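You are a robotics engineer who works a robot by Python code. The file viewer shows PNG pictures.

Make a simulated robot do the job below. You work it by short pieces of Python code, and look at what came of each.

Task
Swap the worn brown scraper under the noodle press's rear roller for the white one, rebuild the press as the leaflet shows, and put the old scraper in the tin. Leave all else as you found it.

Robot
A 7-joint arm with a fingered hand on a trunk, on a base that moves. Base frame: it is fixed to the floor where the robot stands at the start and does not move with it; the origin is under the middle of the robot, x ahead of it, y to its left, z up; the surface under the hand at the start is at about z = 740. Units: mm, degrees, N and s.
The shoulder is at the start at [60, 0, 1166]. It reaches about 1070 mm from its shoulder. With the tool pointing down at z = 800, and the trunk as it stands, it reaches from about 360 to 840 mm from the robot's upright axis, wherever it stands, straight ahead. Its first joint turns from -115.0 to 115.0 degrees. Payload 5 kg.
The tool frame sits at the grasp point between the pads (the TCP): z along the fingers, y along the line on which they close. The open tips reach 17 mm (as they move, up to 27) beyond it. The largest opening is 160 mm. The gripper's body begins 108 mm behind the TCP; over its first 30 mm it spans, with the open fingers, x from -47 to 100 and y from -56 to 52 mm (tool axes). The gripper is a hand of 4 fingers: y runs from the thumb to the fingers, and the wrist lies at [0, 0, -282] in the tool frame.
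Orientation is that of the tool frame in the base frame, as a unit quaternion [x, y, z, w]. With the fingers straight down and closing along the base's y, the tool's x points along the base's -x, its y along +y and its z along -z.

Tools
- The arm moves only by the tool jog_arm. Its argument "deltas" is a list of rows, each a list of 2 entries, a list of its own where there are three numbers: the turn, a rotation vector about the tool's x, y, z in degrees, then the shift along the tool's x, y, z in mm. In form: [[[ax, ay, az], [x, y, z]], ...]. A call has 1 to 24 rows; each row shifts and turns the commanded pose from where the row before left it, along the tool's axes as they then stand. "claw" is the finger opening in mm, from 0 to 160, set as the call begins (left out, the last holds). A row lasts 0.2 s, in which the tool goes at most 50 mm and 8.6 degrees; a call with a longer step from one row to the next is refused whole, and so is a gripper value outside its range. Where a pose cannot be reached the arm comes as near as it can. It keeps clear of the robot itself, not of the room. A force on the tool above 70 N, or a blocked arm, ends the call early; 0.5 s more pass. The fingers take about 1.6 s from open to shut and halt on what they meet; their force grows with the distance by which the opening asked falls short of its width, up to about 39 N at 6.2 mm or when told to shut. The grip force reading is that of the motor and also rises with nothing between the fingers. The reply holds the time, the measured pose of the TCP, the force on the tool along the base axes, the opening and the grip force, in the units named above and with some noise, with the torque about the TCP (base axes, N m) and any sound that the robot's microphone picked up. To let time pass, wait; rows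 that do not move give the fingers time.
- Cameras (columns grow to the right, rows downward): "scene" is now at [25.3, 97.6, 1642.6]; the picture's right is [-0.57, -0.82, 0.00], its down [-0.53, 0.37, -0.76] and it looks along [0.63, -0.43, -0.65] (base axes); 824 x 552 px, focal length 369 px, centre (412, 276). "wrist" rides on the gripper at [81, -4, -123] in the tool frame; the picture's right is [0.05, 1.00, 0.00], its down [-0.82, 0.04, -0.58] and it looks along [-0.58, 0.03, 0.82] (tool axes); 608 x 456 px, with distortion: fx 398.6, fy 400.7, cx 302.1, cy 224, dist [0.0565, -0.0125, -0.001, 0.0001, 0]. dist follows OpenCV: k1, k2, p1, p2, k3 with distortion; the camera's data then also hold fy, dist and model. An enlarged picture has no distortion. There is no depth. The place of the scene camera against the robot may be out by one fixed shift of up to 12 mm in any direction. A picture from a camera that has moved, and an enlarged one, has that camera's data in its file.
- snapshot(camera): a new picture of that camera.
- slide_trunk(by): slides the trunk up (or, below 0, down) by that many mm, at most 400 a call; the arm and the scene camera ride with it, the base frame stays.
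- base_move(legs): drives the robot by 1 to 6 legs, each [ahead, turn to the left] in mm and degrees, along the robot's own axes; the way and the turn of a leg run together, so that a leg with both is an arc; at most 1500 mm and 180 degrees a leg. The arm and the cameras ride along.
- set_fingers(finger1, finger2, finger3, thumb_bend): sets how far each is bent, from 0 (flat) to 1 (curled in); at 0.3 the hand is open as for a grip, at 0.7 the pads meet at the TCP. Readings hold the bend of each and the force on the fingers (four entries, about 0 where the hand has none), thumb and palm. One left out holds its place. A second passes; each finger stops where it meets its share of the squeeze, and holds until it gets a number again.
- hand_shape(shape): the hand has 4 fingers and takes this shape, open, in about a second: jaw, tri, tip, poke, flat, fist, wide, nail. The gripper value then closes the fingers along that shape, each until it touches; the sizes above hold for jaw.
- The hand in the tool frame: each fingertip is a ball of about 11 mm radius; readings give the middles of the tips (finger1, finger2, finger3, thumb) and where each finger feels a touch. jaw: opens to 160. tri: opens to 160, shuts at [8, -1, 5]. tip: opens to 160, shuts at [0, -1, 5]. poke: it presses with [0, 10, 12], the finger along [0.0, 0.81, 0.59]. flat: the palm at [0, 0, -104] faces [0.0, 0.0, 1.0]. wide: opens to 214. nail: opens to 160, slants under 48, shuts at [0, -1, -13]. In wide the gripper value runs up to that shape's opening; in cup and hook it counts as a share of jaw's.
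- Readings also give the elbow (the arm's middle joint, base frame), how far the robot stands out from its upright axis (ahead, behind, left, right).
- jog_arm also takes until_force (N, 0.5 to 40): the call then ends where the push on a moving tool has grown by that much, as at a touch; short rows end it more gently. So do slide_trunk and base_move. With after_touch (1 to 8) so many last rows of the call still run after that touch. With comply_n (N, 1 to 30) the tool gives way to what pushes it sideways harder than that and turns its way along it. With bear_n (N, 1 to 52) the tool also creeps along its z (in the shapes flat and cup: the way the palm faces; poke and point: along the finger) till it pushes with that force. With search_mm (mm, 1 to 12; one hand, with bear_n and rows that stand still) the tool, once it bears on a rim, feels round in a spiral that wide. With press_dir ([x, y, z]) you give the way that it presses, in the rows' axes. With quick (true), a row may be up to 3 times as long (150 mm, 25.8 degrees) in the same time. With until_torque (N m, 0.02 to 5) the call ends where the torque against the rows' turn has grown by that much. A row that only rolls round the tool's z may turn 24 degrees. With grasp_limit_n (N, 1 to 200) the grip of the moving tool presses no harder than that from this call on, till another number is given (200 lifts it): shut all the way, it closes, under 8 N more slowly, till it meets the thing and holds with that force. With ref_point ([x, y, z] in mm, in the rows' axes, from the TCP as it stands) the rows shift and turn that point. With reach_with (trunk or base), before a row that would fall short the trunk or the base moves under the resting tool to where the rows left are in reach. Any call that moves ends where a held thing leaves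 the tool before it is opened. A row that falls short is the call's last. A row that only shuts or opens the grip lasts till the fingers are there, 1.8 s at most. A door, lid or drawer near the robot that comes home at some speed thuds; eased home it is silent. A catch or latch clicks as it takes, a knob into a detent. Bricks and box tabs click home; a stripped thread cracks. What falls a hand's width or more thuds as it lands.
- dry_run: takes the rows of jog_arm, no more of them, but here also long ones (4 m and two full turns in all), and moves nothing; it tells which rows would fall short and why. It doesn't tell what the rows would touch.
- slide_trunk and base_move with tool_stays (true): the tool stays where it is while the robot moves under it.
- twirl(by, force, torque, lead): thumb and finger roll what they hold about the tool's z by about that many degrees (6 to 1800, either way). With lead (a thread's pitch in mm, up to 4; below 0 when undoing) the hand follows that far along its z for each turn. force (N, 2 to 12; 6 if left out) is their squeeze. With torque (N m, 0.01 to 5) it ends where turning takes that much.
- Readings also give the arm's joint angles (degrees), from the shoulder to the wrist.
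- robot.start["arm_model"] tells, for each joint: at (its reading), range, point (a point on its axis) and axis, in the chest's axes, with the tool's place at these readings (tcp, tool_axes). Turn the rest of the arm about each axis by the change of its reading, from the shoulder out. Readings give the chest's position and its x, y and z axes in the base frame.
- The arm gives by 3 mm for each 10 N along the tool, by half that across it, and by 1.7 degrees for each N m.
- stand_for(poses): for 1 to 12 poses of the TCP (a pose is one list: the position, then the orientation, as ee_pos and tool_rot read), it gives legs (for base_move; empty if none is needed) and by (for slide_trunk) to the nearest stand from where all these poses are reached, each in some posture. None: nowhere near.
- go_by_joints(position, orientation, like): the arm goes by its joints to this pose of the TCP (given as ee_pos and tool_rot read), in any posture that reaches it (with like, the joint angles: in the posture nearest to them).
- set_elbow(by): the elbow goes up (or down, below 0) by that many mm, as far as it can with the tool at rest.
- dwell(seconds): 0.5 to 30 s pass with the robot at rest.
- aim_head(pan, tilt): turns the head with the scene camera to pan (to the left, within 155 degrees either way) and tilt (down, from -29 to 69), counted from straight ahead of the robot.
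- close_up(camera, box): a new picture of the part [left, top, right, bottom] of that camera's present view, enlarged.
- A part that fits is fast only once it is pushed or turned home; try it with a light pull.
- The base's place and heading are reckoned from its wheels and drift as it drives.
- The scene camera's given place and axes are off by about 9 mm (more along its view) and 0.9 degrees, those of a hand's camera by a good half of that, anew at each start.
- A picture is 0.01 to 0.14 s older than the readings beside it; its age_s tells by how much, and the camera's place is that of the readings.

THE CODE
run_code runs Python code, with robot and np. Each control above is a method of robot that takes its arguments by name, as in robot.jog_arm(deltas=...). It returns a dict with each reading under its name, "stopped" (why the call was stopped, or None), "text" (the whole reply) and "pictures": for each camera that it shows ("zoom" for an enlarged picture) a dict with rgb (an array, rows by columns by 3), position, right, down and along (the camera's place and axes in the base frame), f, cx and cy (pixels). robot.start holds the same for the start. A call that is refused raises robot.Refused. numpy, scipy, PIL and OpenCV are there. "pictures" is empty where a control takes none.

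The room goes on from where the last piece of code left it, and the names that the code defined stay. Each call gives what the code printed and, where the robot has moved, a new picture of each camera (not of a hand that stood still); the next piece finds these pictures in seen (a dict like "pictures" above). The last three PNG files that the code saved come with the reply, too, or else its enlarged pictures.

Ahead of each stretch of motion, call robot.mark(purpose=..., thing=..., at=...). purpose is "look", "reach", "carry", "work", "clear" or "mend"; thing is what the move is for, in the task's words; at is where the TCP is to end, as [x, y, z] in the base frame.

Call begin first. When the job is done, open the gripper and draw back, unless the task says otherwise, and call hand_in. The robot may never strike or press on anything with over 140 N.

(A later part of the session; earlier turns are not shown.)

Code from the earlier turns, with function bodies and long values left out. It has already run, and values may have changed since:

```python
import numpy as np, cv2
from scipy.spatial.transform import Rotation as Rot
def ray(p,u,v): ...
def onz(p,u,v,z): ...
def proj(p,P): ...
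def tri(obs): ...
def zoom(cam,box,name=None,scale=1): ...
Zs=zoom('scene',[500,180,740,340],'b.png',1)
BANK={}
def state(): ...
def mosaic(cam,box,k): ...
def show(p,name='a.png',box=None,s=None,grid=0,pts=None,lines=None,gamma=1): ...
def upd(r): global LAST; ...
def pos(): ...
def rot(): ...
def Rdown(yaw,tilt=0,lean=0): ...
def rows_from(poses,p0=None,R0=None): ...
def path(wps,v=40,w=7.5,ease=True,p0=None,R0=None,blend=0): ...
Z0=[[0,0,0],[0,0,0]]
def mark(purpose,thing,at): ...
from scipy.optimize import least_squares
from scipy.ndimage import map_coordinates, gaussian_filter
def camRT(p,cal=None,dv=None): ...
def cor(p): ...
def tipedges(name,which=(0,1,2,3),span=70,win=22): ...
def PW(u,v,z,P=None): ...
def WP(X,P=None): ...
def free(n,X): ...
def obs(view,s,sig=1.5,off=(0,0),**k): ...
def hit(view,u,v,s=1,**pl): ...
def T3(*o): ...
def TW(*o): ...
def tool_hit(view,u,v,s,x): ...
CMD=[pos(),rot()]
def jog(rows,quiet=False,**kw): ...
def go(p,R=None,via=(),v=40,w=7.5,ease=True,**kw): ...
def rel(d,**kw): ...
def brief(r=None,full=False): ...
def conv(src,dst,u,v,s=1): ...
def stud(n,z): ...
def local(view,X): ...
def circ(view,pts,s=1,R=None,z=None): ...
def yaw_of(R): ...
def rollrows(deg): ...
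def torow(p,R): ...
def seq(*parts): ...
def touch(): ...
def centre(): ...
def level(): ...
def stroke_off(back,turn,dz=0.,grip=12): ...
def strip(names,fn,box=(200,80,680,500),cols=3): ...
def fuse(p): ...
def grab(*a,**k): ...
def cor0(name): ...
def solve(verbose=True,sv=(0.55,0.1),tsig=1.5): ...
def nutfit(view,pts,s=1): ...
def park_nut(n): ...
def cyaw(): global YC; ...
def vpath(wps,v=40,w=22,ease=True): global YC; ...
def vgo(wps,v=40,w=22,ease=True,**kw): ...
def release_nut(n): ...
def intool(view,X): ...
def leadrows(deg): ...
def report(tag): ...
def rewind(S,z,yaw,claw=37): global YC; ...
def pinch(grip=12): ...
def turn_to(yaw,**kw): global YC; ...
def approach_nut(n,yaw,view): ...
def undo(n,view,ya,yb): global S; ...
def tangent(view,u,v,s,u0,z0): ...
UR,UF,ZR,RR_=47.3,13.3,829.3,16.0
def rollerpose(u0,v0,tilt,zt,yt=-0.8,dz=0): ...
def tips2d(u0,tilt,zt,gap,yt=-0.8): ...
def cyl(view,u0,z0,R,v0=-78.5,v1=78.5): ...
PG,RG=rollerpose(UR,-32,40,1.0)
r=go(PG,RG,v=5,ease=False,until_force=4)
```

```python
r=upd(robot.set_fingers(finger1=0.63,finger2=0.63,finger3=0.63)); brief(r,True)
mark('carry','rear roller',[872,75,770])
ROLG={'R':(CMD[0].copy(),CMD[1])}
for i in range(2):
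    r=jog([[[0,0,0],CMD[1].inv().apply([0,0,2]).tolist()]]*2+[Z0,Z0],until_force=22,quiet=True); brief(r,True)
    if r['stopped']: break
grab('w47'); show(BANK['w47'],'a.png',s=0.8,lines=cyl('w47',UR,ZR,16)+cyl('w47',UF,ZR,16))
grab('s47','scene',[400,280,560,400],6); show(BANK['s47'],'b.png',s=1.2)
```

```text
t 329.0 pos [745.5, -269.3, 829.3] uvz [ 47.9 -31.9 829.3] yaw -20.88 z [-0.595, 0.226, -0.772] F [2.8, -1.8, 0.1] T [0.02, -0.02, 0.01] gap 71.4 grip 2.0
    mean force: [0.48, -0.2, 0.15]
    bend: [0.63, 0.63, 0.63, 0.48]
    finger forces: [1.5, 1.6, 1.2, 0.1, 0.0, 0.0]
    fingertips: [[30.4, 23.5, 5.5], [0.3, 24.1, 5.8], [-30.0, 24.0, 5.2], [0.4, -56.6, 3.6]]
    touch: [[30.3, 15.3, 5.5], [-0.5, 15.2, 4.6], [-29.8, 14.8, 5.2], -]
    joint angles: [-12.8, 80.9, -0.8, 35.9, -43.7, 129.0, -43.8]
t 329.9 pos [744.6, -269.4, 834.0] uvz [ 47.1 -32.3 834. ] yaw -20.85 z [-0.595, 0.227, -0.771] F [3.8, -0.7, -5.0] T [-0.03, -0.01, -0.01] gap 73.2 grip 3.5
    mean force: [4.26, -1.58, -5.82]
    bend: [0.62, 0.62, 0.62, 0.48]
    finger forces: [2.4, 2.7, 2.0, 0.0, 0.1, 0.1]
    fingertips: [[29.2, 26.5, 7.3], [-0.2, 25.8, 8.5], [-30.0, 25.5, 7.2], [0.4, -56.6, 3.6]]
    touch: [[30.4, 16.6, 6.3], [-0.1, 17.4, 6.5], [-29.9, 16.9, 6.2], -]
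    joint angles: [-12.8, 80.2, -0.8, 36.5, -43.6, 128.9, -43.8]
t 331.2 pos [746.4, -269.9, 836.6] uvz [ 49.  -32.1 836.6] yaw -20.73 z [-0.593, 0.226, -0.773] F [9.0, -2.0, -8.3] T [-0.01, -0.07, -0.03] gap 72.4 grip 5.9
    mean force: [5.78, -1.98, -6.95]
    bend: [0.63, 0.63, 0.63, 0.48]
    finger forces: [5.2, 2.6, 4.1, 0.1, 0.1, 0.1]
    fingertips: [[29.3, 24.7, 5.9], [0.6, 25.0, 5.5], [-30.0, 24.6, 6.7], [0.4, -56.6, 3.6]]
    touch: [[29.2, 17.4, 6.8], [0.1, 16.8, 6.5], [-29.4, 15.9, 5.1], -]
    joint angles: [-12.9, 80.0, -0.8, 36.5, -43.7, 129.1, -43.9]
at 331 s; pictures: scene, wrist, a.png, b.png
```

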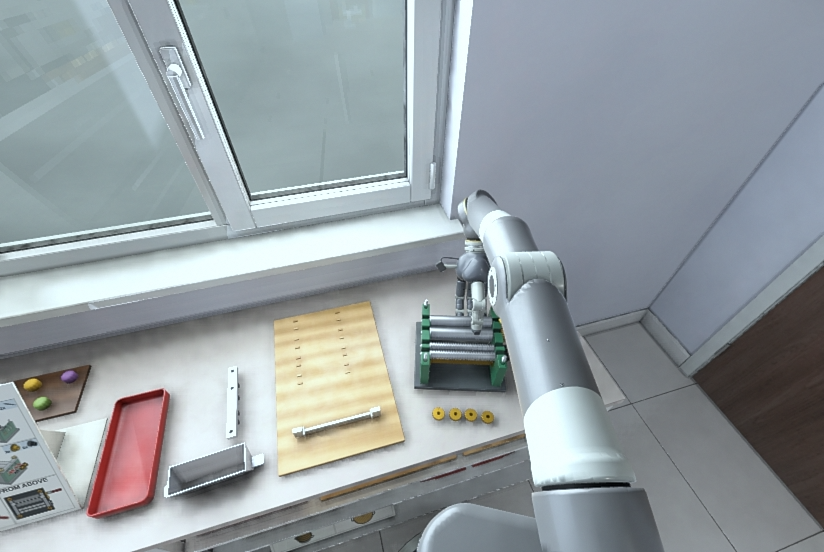

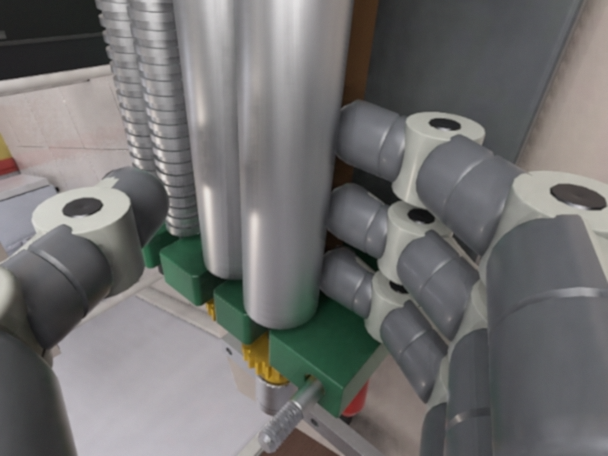

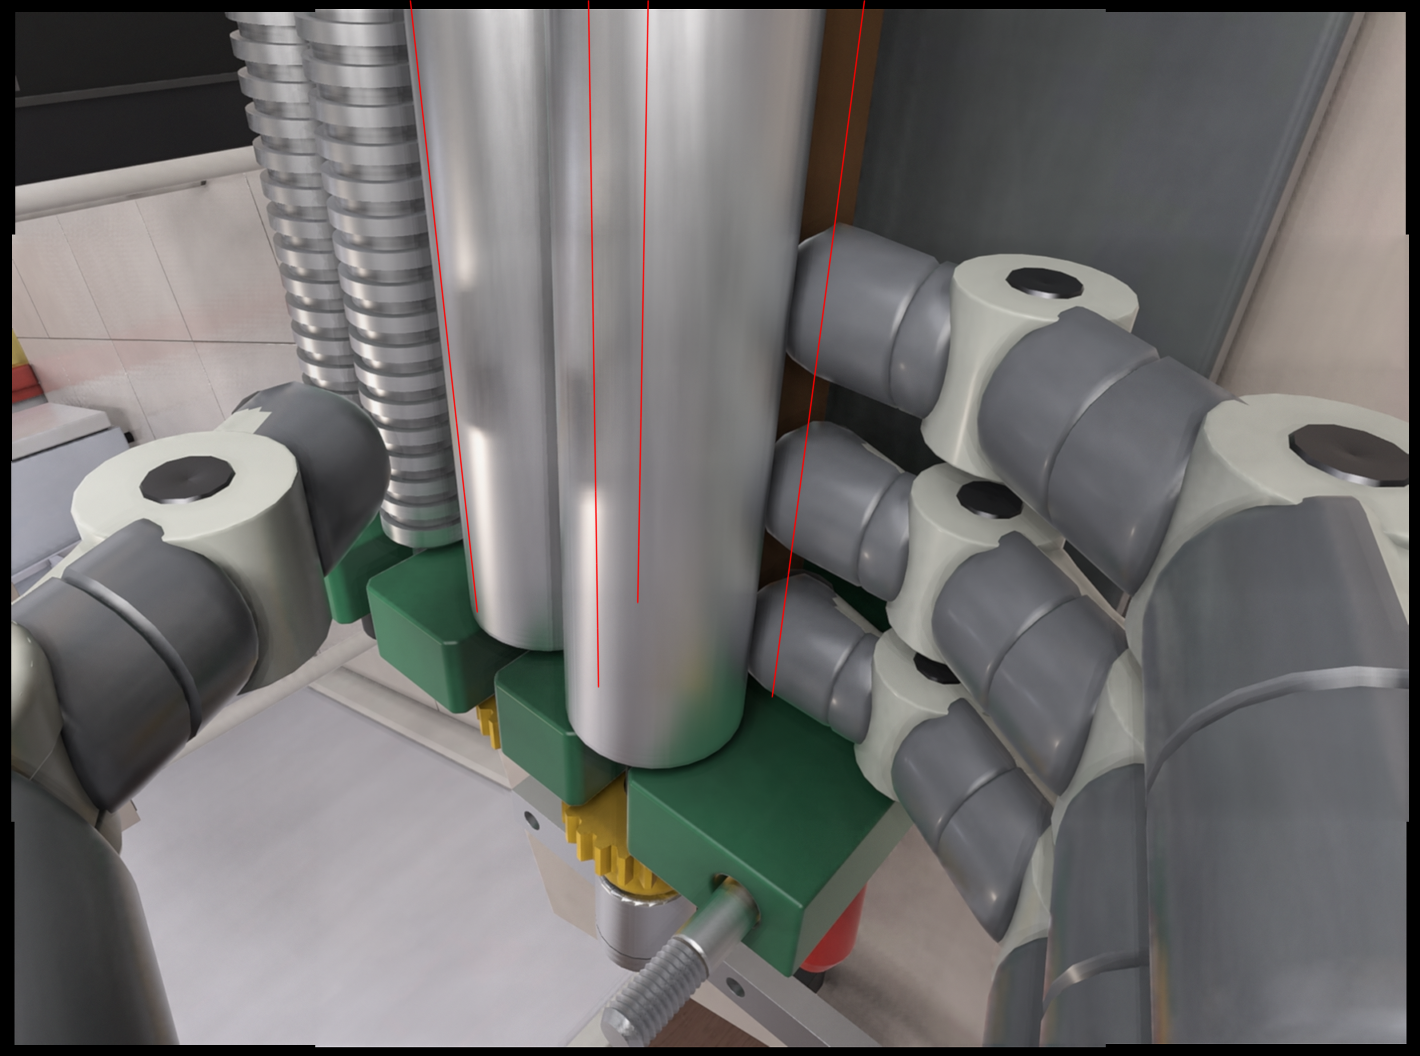

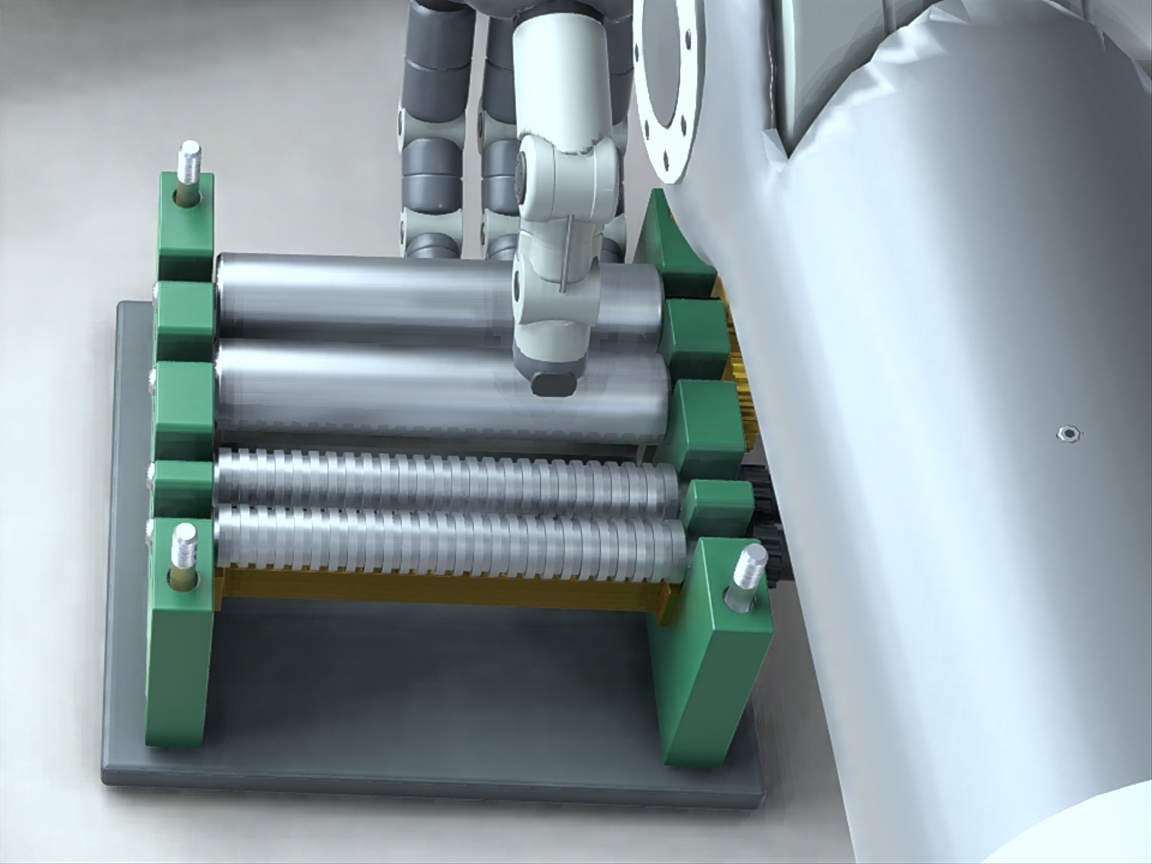

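```python
def toolrays(view,pts,s=1):
    c=cor0(view); p=BANK[view]; Rt=Rot.from_quat(p['q']).inv()
    return [(Rt.apply(o-p['ee']),Rt.apply(d)) for o,d in (ray(c,u/s,v/s) for u,v in pts)]
def edge_x(view,y,x0,x1,s=1):
    im=gaussian_filter(BANK[view]['rgb'][int(y/s)-6:int(y/s)+7].astype(float).mean(0),(1,0)); a,b=int(x0/s),int(x1/s)
    g=np.linalg.norm(np.gradient(im,axis=0),axis=1); return (a+g[a:b].argmax())*s,y
def cylfit(view,L,Rr,s=1,R=16.0):
    rl,rr=toolrays(view,L,s),toolrays(view,Rr,s)
    def f(x):
        a=np.array([1,x[2],x[3]]); a/=np.linalg.norm(a); c=np.array([0,x[0],x[1]]); out=[]
        for rs,sg in ((rl,1),(rr,-1)):
            for o,d in rs:
                n=np.cross(a,d); n/=np.linalg.norm(n); n*=np.sign(n[1]); out.append((c-o)@n-sg*R)
        return out+[x[2]*2,x[3]*10]
    q=least_squares(f,[0,5,0,0]); return q.x[:2].round(1),np.degrees(q.x[2:]).round(2),np.abs(q.fun).max().round(2)
print(cylfit('w46',[(561,20),(580,700)],[(850,20),(763,700)],.8))
print(cylfit('w47',[(545,20),(566,700)],[(824,20),(744,700)],.8))
d=PW(-1.5,0,9)-PW(0,0,0)
r=jog([[[0,0,0],CMD[1].inv().apply(d/4).tolist()]]*4+[Z0,Z0],until_force=15,quiet=True); brief(r,True)
grab('w48'); show(BANK['w48'],'a.png',s=0.8,lines=cyl('w48',UR,ZR+15,16))
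```

```text
(array([ 1.3, -0.1]), array([ 0.18, -0.11]), np.float64(0.02))
(array([-1.4,  3.7]), array([0.48, 0.21]), np.float64(0.04))
t 333.2 pos [742.8, -270.3, 846.1] uvz [ 45.8 -33.8 846.1] yaw -20.88 z [-0.595, 0.226, -0.772] F [6.3, -1.7, -6.9] T [-0.02, -0.06, -0.03] gap 78.1 grip 4.7
    mean force: [3.02, -0.44, -3.63]
    bend: [0.59, 0.59, 0.59, 0.48]
    finger forces: [3.2, 3.7, 2.4, 0.0, 0.0, 0.1]
    fingertips: [[29.7, 30.7, 8.0], [-0.4, 30.6, 8.6], [-30.0, 30.8, 7.8], [0.4, -56.6, 3.6]]
    touch: [[30.6, 23.1, 9.2], [0.7, 21.9, 9.5], [-30.4, 22.2, 8.9], -]
    joint angles: [-12.9, 78.3, -0.7, 38.6, -43.5, 128.6, -43.6]
at 334 s; pictures: scene, wrist, a.png
```

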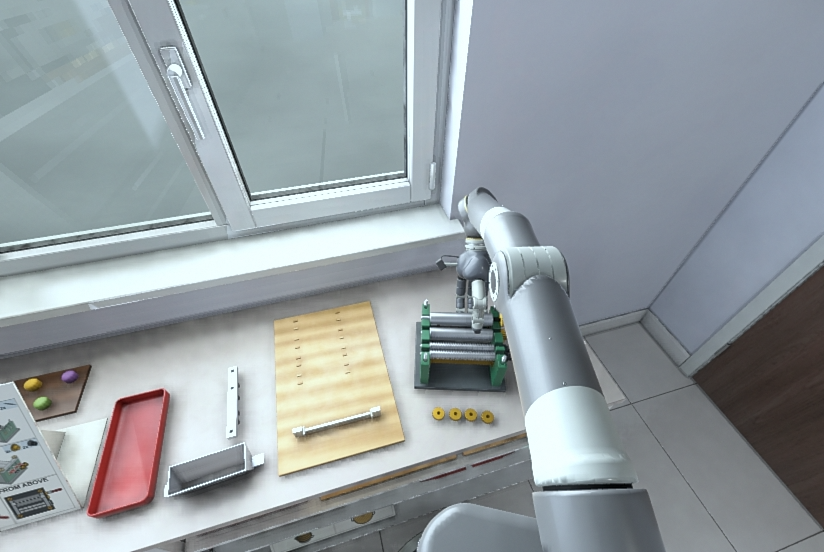

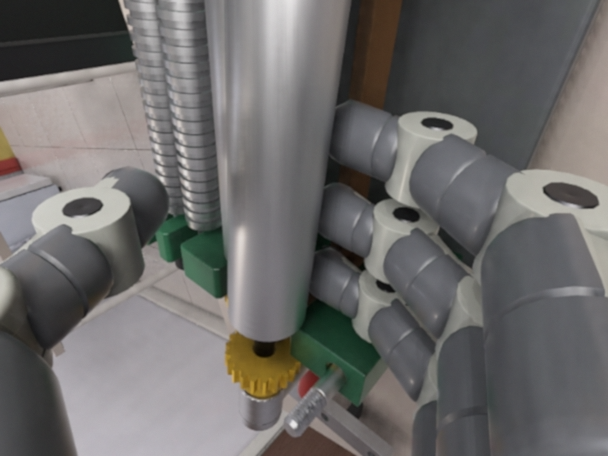

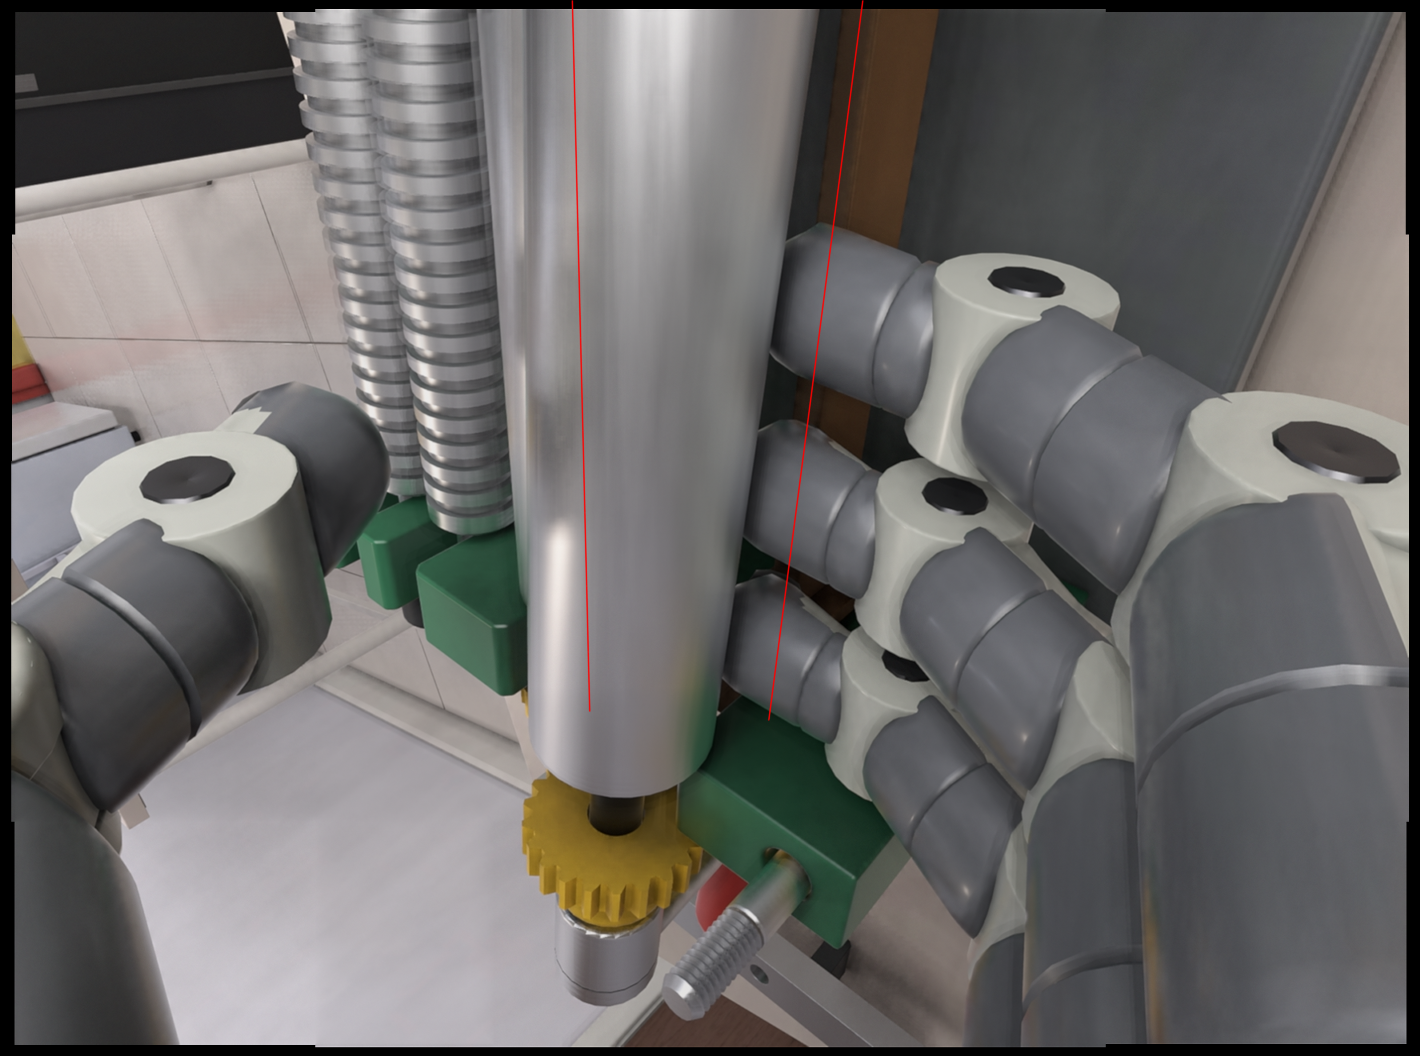

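```python
c,a,e=cylfit('w48',[(529,690),(527,600)],[(815,20),(720,690)],.8); print(c,a,e)
p=BANK['w48']; Rt=Rot.from_quat(p['q'])
print('axis',[WP(p['ee']+Rt.apply([x,c[0]+x*np.radians(a[0]),c[1]+x*np.radians(a[1])])) for x in (-58,0,122)])
grab('s48','scene',[400,280,560,400],6); show(BANK['s48'],'b.png',s=1.5,lines=cyl('s48',UF,ZR,16))
print(hit('w48',616,815,.8,b=-101))
```

```text
[-5.3 -3.7] [ 2.27 -0.07] 0.08
axis [array([ 42.22, -91.78, 854.27]), array([ 43.91, -33.78, 852.74]), array([ 47.46,  88.23, 849.51])]
[  43.17 -101.    856.26]
at 334 s; pictures: b.png
```

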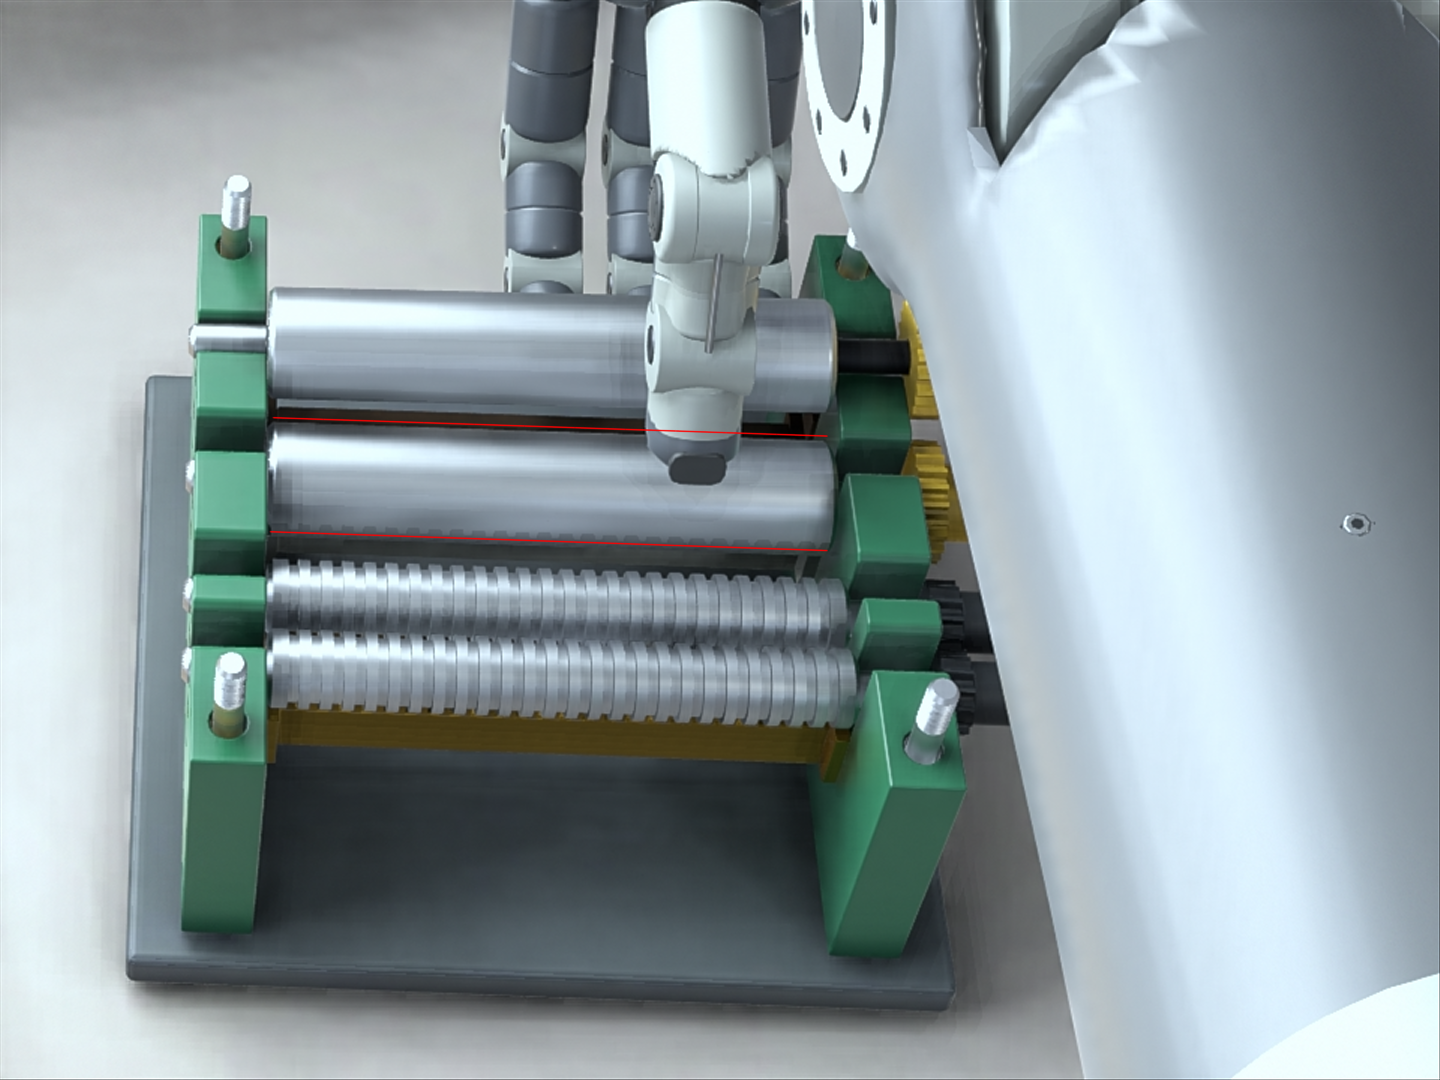

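```python
r=upd(robot.set_fingers(thumb_bend=0.61)); brief(r,True)
grab('w49'); 
r=jog([Z0,Z0],claw=0,grasp_limit_n=20,quiet=True); r=jog([Z0,Z0,Z0],quiet=True); brief(r,True)
grab('w50'); show(BANK['w49'],'a.png',s=0.6); show(BANK['w50'],'b.png',s=0.8)
```

```text
t 335.1 pos [743.6, -267.4, 845.2] uvz [ 45.5 -30.8 845.2] yaw -20.77 z [-0.596, 0.227, -0.77] F [2.9, 0.7, -0.3] T [0.02, 0.0, -0.1] gap 43.7 grip 4.4
    mean force: [-0.09, -0.26, -0.1]
    bend: [0.63, 0.62, 0.61, 0.62]
    finger forces: [4.2, 1.2, 1.7, 0.0, 0.4, 0.1]
    fingertips: [[29.3, 24.5, 6.6], [-0.3, 26.2, 7.2], [-29.9, 26.6, 7.0], [-0.4, -25.3, 2.4]]
    touch: [[30.0, 16.1, 3.8], [0.2, 17.2, 4.8], [-31.2, 18.3, 5.2], [0.6, -13.3, 1.5]]
    joint angles: [-12.9, 78.3, -0.7, 38.7, -43.4, 128.6, -43.5]
t 336.7 pos [743.9, -267.8, 845.2] uvz [ 45.9 -31.1 845.2] yaw -20.62 z [-0.594, 0.228, -0.771] F [2.2, -1.4, -0.5] T [0.06, -0.02, 0.01] gap 29.0 grip 19.5
    mean force: [2.96, 0.09, 0.01]
    bend: [0.63, 0.63, 0.62, 0.63]
    finger forces: [6.5, 7.7, 7.2, 0.0, 15.0, 0.0]
    fingertips: [[29.7, 24.0, 5.6], [-0.2, 25.6, 5.7], [-29.6, 25.8, 7.1], [-0.6, -23.7, 2.6]]
    touch: [[30.8, 16.7, 4.1], [-0.4, 17.2, 3.8], [-31.6, 18.3, 5.1], [-0.2, -14.4, 1.2]]
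    joint angles: [-12.8, 78.3, -0.7, 38.6, -43.4, 128.6, -43.7]
at 337 s; pictures: scene, wrist, a.png, b.png
```

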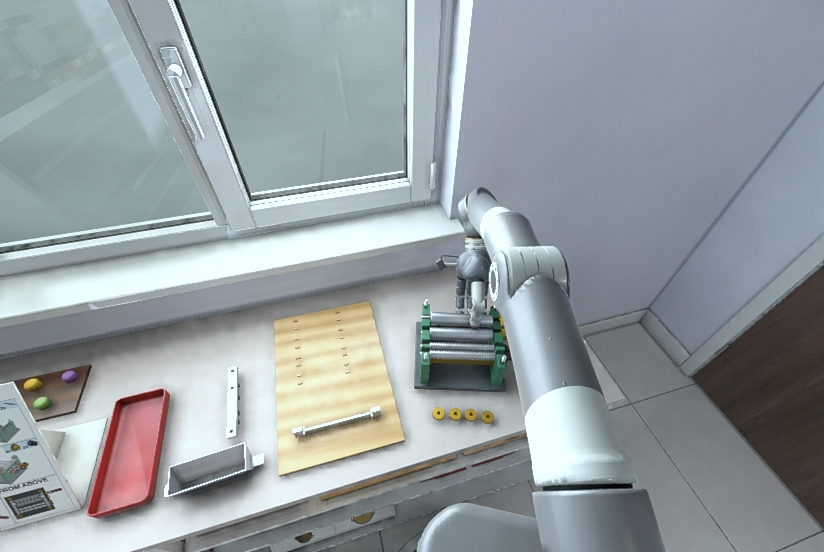

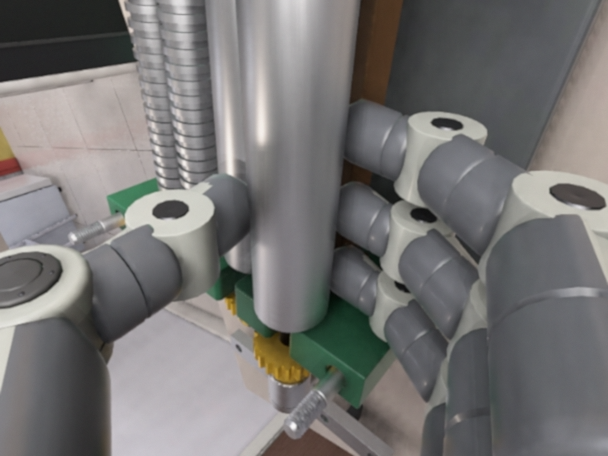

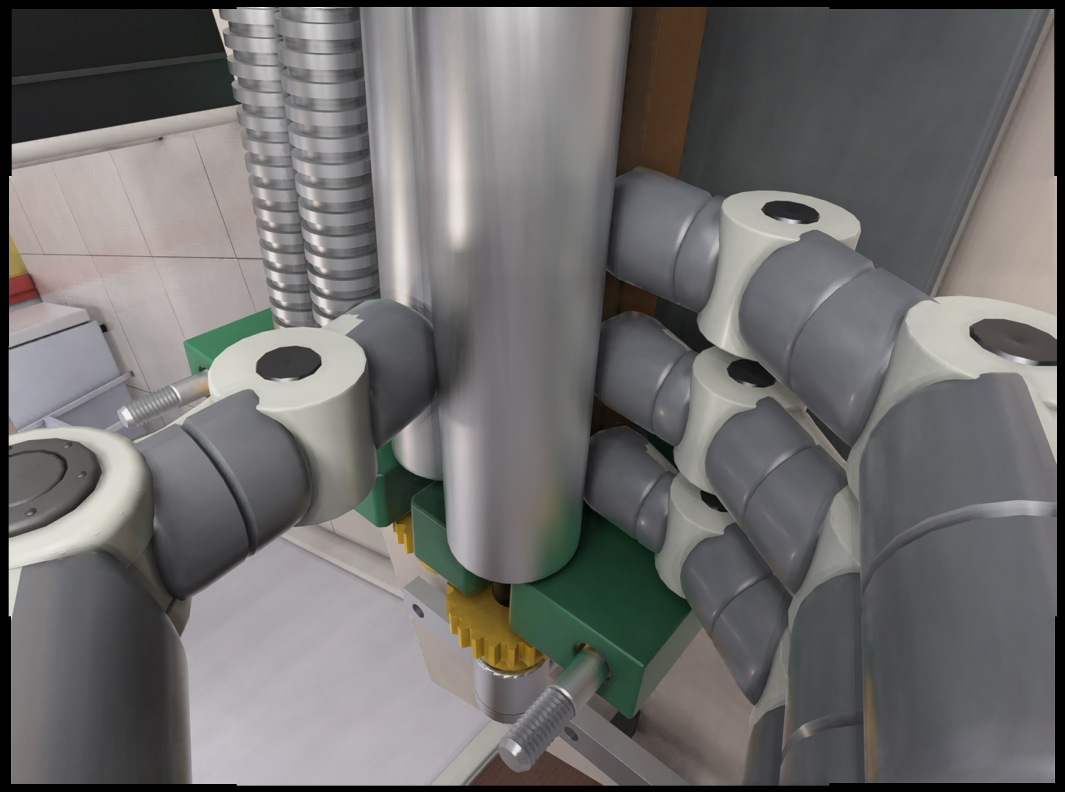

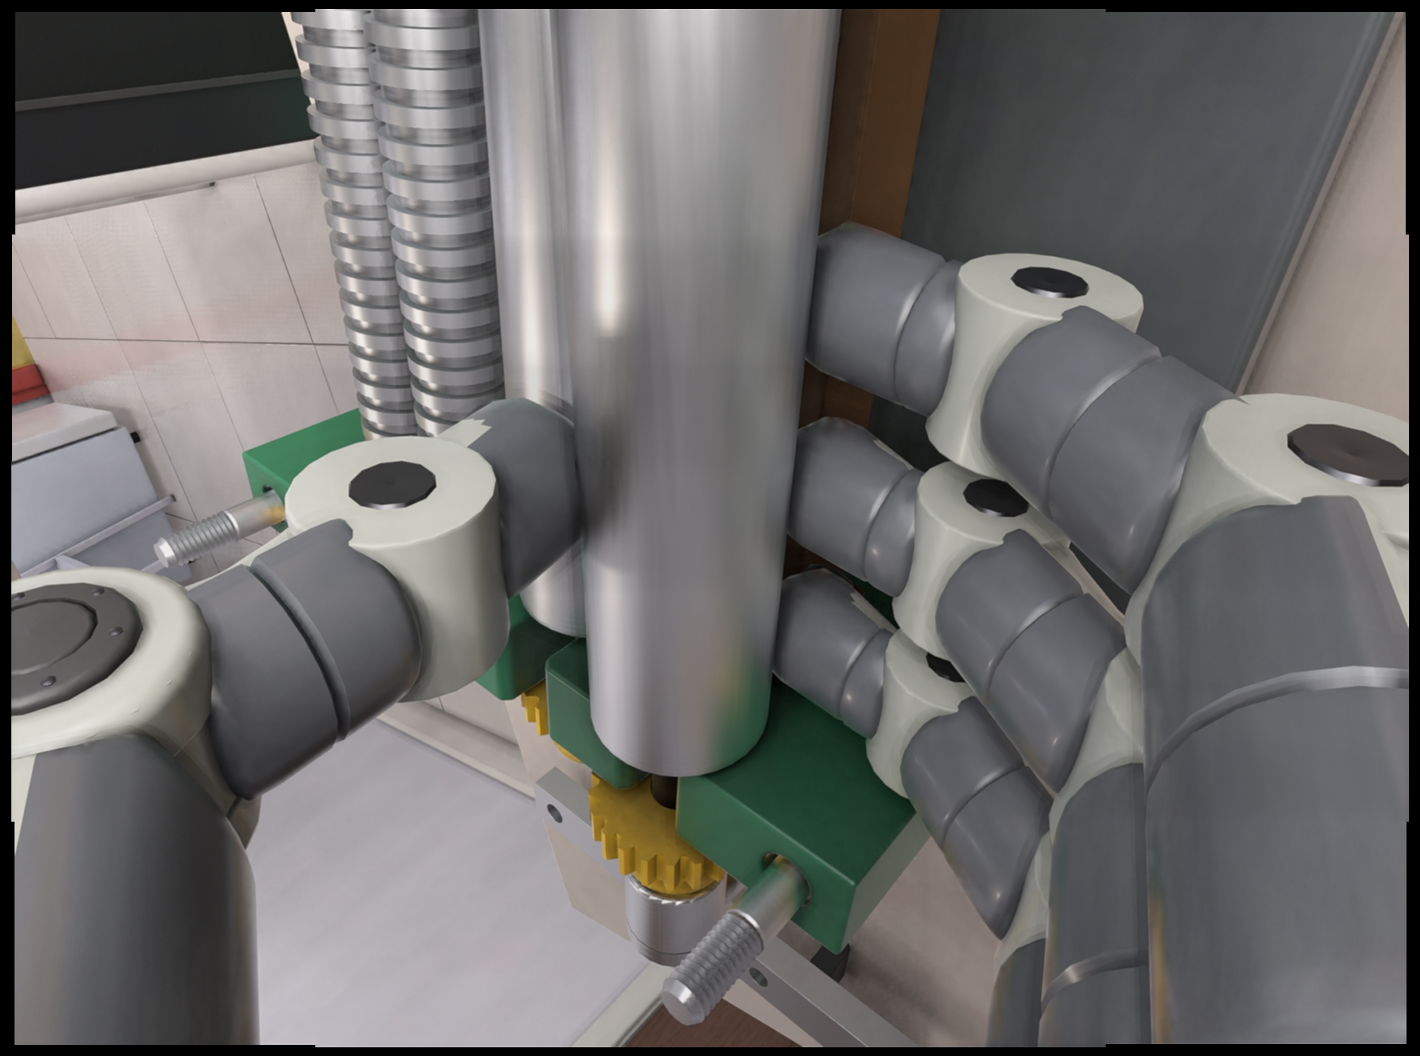

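```python
print(cylfit('w50',[(562,150),(590,700)],[(838,20),(770,700)],.8))
r=rel([0,0,16],v=4,ease=False,until_force=15,quiet=True); r=jog([Z0,Z0,Z0],quiet=True); brief(r,True)
grab('w51'); show(BANK['w51'],'a.png',s=0.8)
grab('s51','scene',[400,280,560,400],6); show(BANK['s51'],'b.png',s=1.2)
```

```text
(array([1.9, 2.1]), array([-1.14,  0.13]), np.float64(0.04))
t 338.7 pos [744.3, -268.7, 863.8] uvz [ 46.6 -31.8 863.8] yaw -20.77 z [-0.596, 0.227, -0.77] F [0.9, -1.0, -5.3] T [0.03, -0.03, 0.0] gap 28.7 grip 20.2
    mean force: [-0.1, -0.1, -5.19]
    bend: [0.63, 0.63, 0.63, 0.63]
    finger forces: [6.3, 6.9, 6.5, 0.0, 15.7, 0.1]
    fingertips: [[29.7, 24.0, 5.6], [-0.2, 25.6, 5.7], [-29.7, 24.9, 6.2], [-0.6, -23.7, 2.6]]
    touch: [[30.0, 15.6, 4.4], [0.0, 17.3, 3.7], [-31.1, 17.9, 4.8], [1.1, -15.3, 1.4]]
    joint angles: [-13.0, 76.4, -1.0, 39.7, -44.2, 130.1, -44.6]
at 339 s; pictures: scene, wrist, a.png, b.png
```

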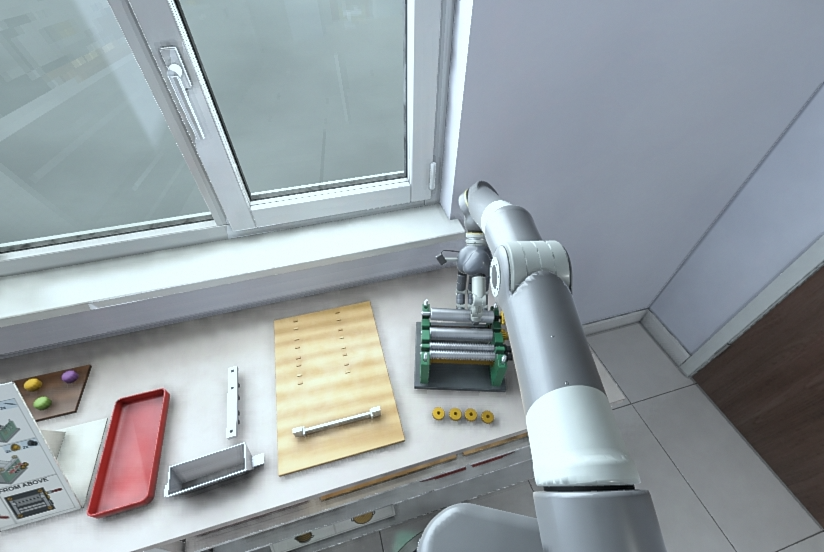

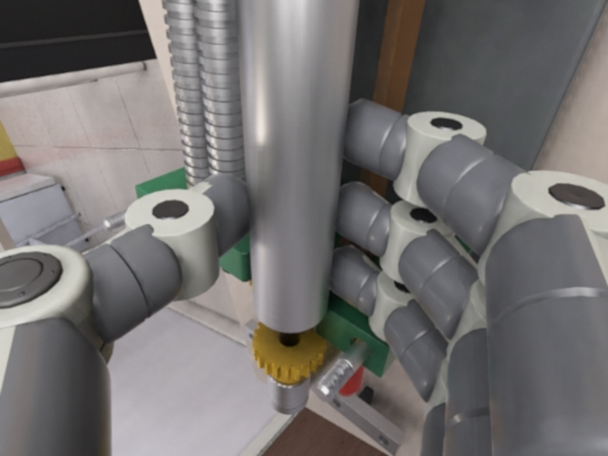

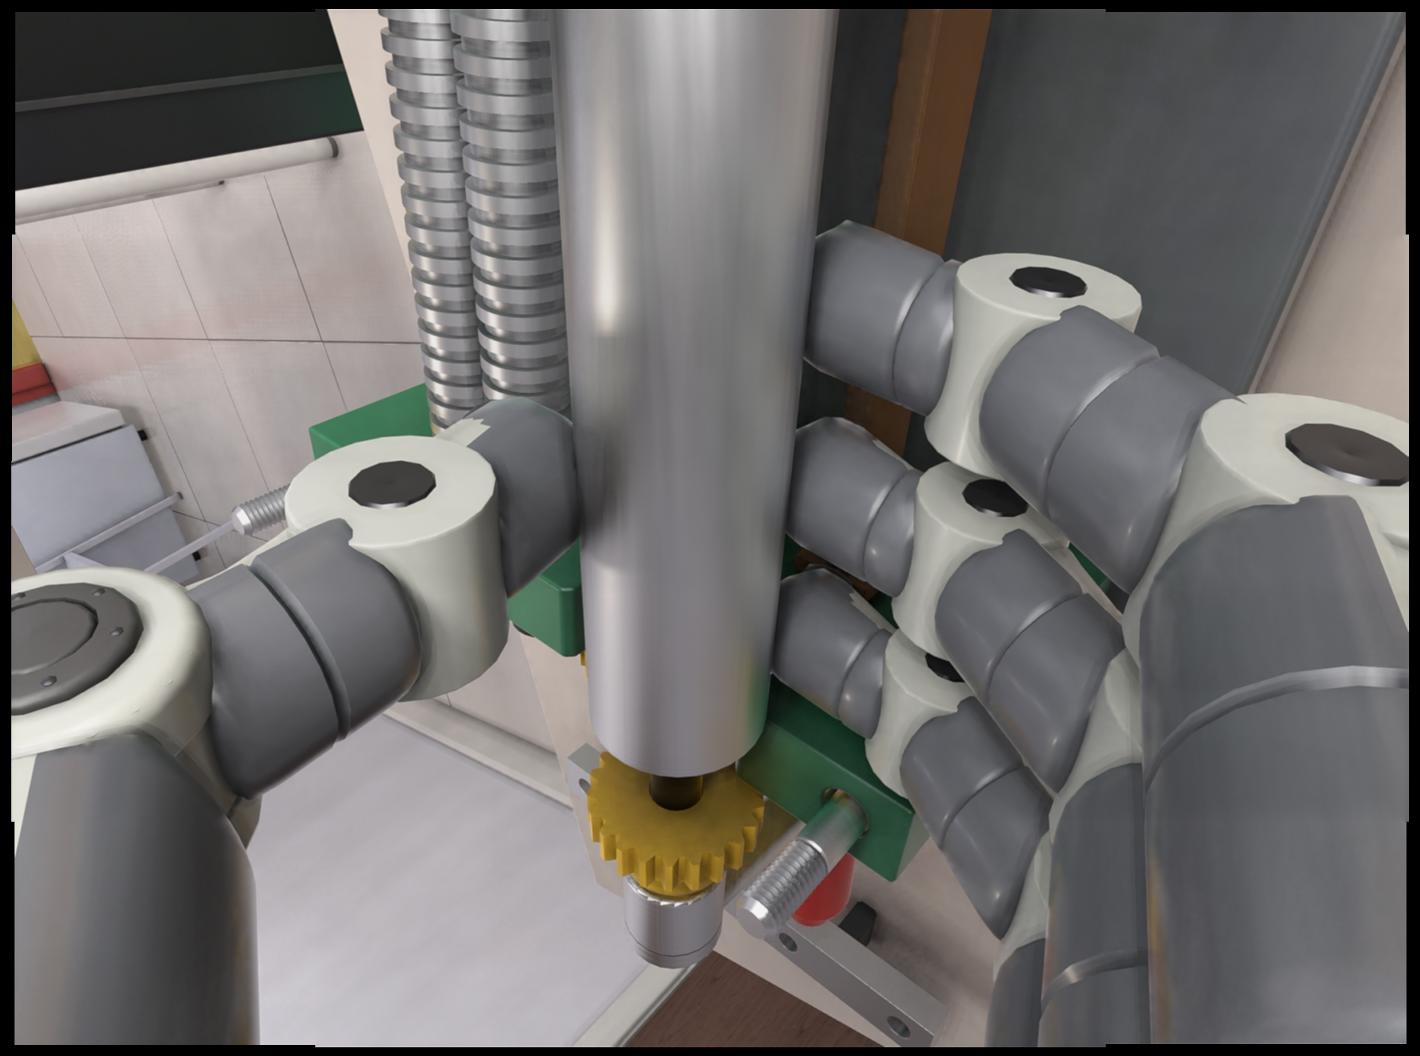

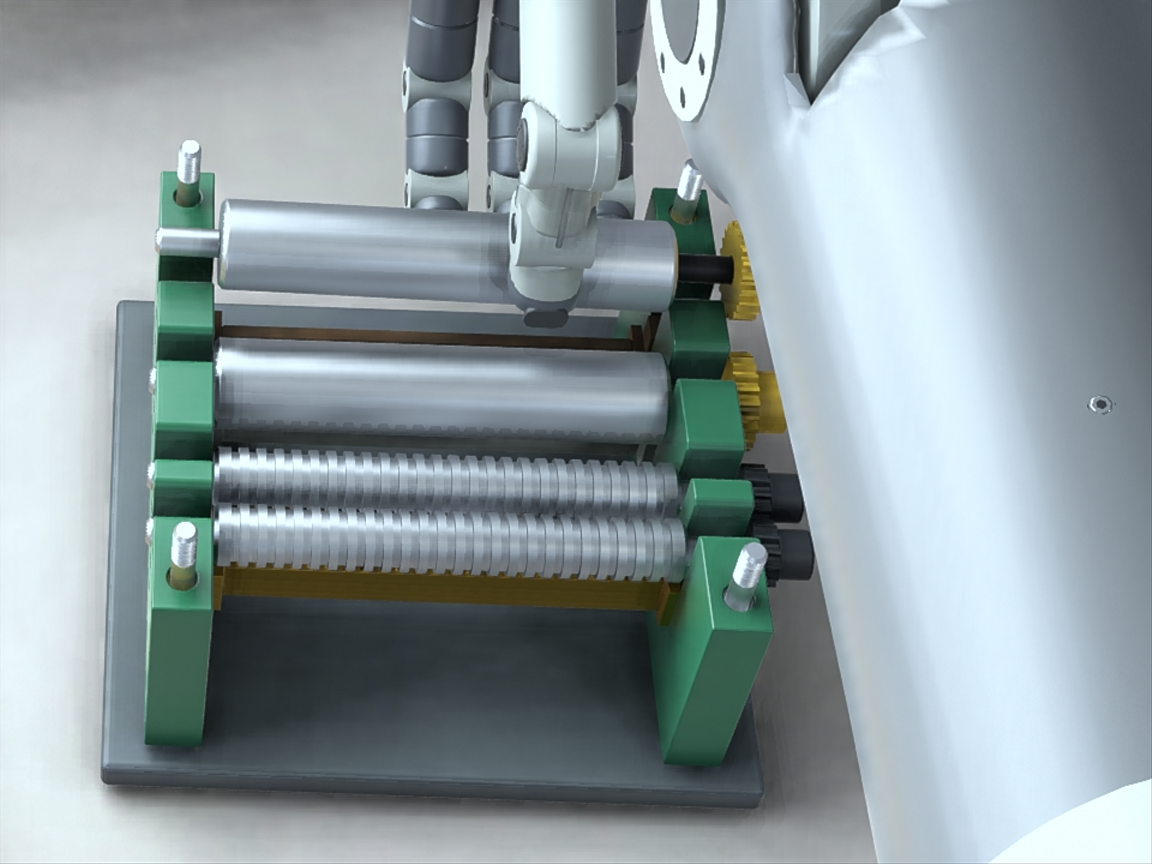

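```python
c,a,e=cylfit('w51',[(555,20),(590,700)],[(837,20),(768,700)],.8); print(c,a,e)
H=tool_hit('w51',816,900,.8,-175); print('handle',H,np.hypot(*(H[1:]-c)),'angle from tool z toward +y',np.degrees(np.arctan2(H[1]-c[0],H[2]-c[1])))
print('right end',[ (x,tool_hit('w51',678,776,.8,x).round(1)) for x in (-45,-47,-49)])
Zs['cam']='scene'; BANK['Zs']=Zs
zz=zoom('scene',[420,195,500,255]); zz['cam']='scene'; BANK['sill']=zz; show(zz,'a.png',s=1)
print('sill',tri([(cor('Zs'),521,172),(cor('s2full'),466,231)]))
print('wall foot',[onz(cor('s2full'),u,v,740).round(0) for u,v in [(519,250),(300,298),(100,345)]])
```

```text
[1.7 3. ] [-1.09 -0.25] 0.04
handle [-175.     47.12   49.3 ] 64.85514267461495 angle from tool z toward +y 44.44901208505026
right end [(-45, array([-45. ,   2.9, -14.6])), (-47, array([-47. ,   2.9, -12.9])), (-49, array([-49. ,   2.9, -11.3]))]
sill (array([ 994.41, -347.63,  919.64]), [4.3, 4.3])
wall foot [array([1029., -592.,  740.]), array([1053.,  156.,  740.]), array([1060.,  699.,  740.])]
at 339 s; pictures: a.png
```

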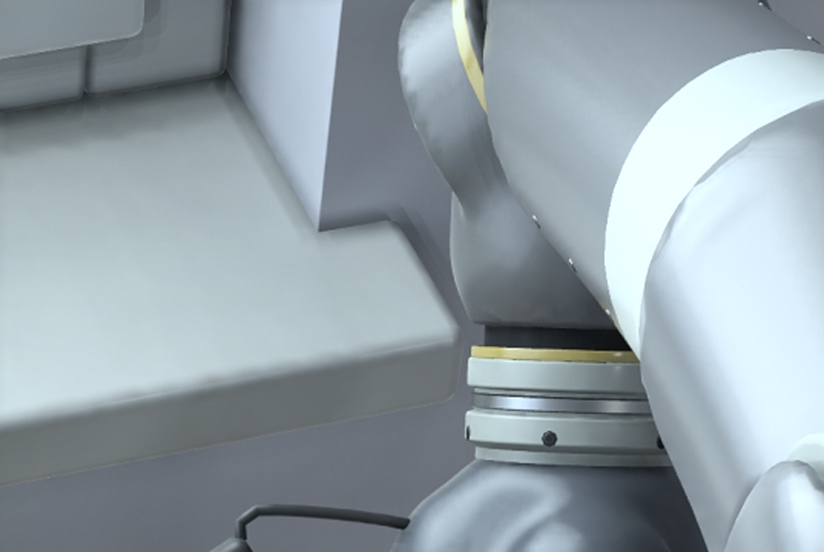

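```python
RCT=np.array([32.5,1.1,2.9])   # roller middle in the tool
def heights(p,R):
    ax=np.array([1,-0.019,-0.004]); h=np.radians(44.4)
    pts={'left':(RCT+78.5*ax,16,749.5),'gear':(RCT-106*ax,18.2,749.5),'handle0':(RCT-160*ax+59.5*np.array([0,np.sin(h),np.cos(h)]),9.5,740.2),'handle1':(RCT-200*ax+59.5*np.array([0,np.sin(h),np.cos(h)]),9.5,740.2),'thumb':(np.array([-0.6,-23.7,2.6]),14,749.5)}
    return {k:((p+R.apply(q))[:2].round(0).tolist(),round((p+R.apply(q))[2]-r_-z,1)) for k,(q,r_,z) in pts.items()}
RP=Rdown(-4.8,-19,2.3); PP=np.array([879.3,106,769.6])-RP.apply(RCT); print(PP,heights(PP,RP))
via=[(CMD[0]+[0,0,55],CMD[1]),([800,-215,955],Rdown(-17,20)),([870,-20,945],Rdown(-8,-8,1)),(PP+[0,-3,110],RP),(PP+[0,0,50],RP)]
rows=path(via+[(PP+[0,0,14],RP)],v=32,w=5,p0=CMD[0],R0=CMD[1]); print(len(rows)); print(robot.dry_run(deltas=rows[:24])['text'])
mark('carry','rear roller',PP)
r=jog(rows); brief(r,True)
grab('w52'); show(BANK['w52'],'a.png',s=0.8)
grab('s52','scene',[270,270,440,400],6); show(BANK['s52'],'b.png',s=1.2)
```

```text
[874.19  73.96 773.21] {'left': ([885.0, 184.0], np.float64(0.9)), 'gear': ([871.0, 0.0], np.float64(6.2)), 'handle0': ([920.0, -60.0], np.float64(-0.3)), 'handle1': ([917.0, -99.0], np.float64(1.4)), 'thumb': ([853.0, 75.0], np.float64(-0.4))}
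20
every row is in reach
fingertips at the last pose, as now bent (base frame): [[901.0, 101.0, 789.0], [898.0, 71.0, 790.0], [896.0, 41.0, 791.0], [851.0, 75.0, 777.0]]
t 343.9 pos [872.9, 72.8, 788.0] uvz [ 44.7 333.1 788. ] yaw -4.89 z [0.314, -0.066, -0.947] F [-0.3, -0.9, -5.5] T [-0.01, 0.06, -0.01] gap 27.8 grip 20.0
    touch: [[29.6, 14.6, 4.4], [-0.2, 16.4, 4.0], [-31.1, 15.7, 4.6], [0.1, -16.9, 2.4]]
t 343.9 pos [872.9, 72.8, 788.0] uvz [ 44.7 333.1 788. ] yaw -4.89 z [0.314, -0.066, -0.947] F [-0.3, -0.9, -5.5] T [-0.01, 0.06, -0.01] gap 27.8 grip 20.0
    bend: [0.64, 0.64, 0.63, 0.63]
    finger forces: [6.2, 5.9, 5.6, 0.0, 18.4, 0.0]
    fingertips: [[30.5, 22.8, 6.3], [-0.3, 24.0, 6.4], [-30.4, 23.4, 7.0], [-0.4, -24.7, 2.4]]
    touch: [[29.6, 14.6, 4.4], [-0.2, 16.4, 4.0], [-31.1, 15.7, 4.6], [0.1, -16.9, 2.4]]
    joint angles: [-50.4, 57.9, -2.9, 83.8, -24.5, 26.6, 32.9]
at 344 s; pictures: scene, wrist, a.png, b.png
```

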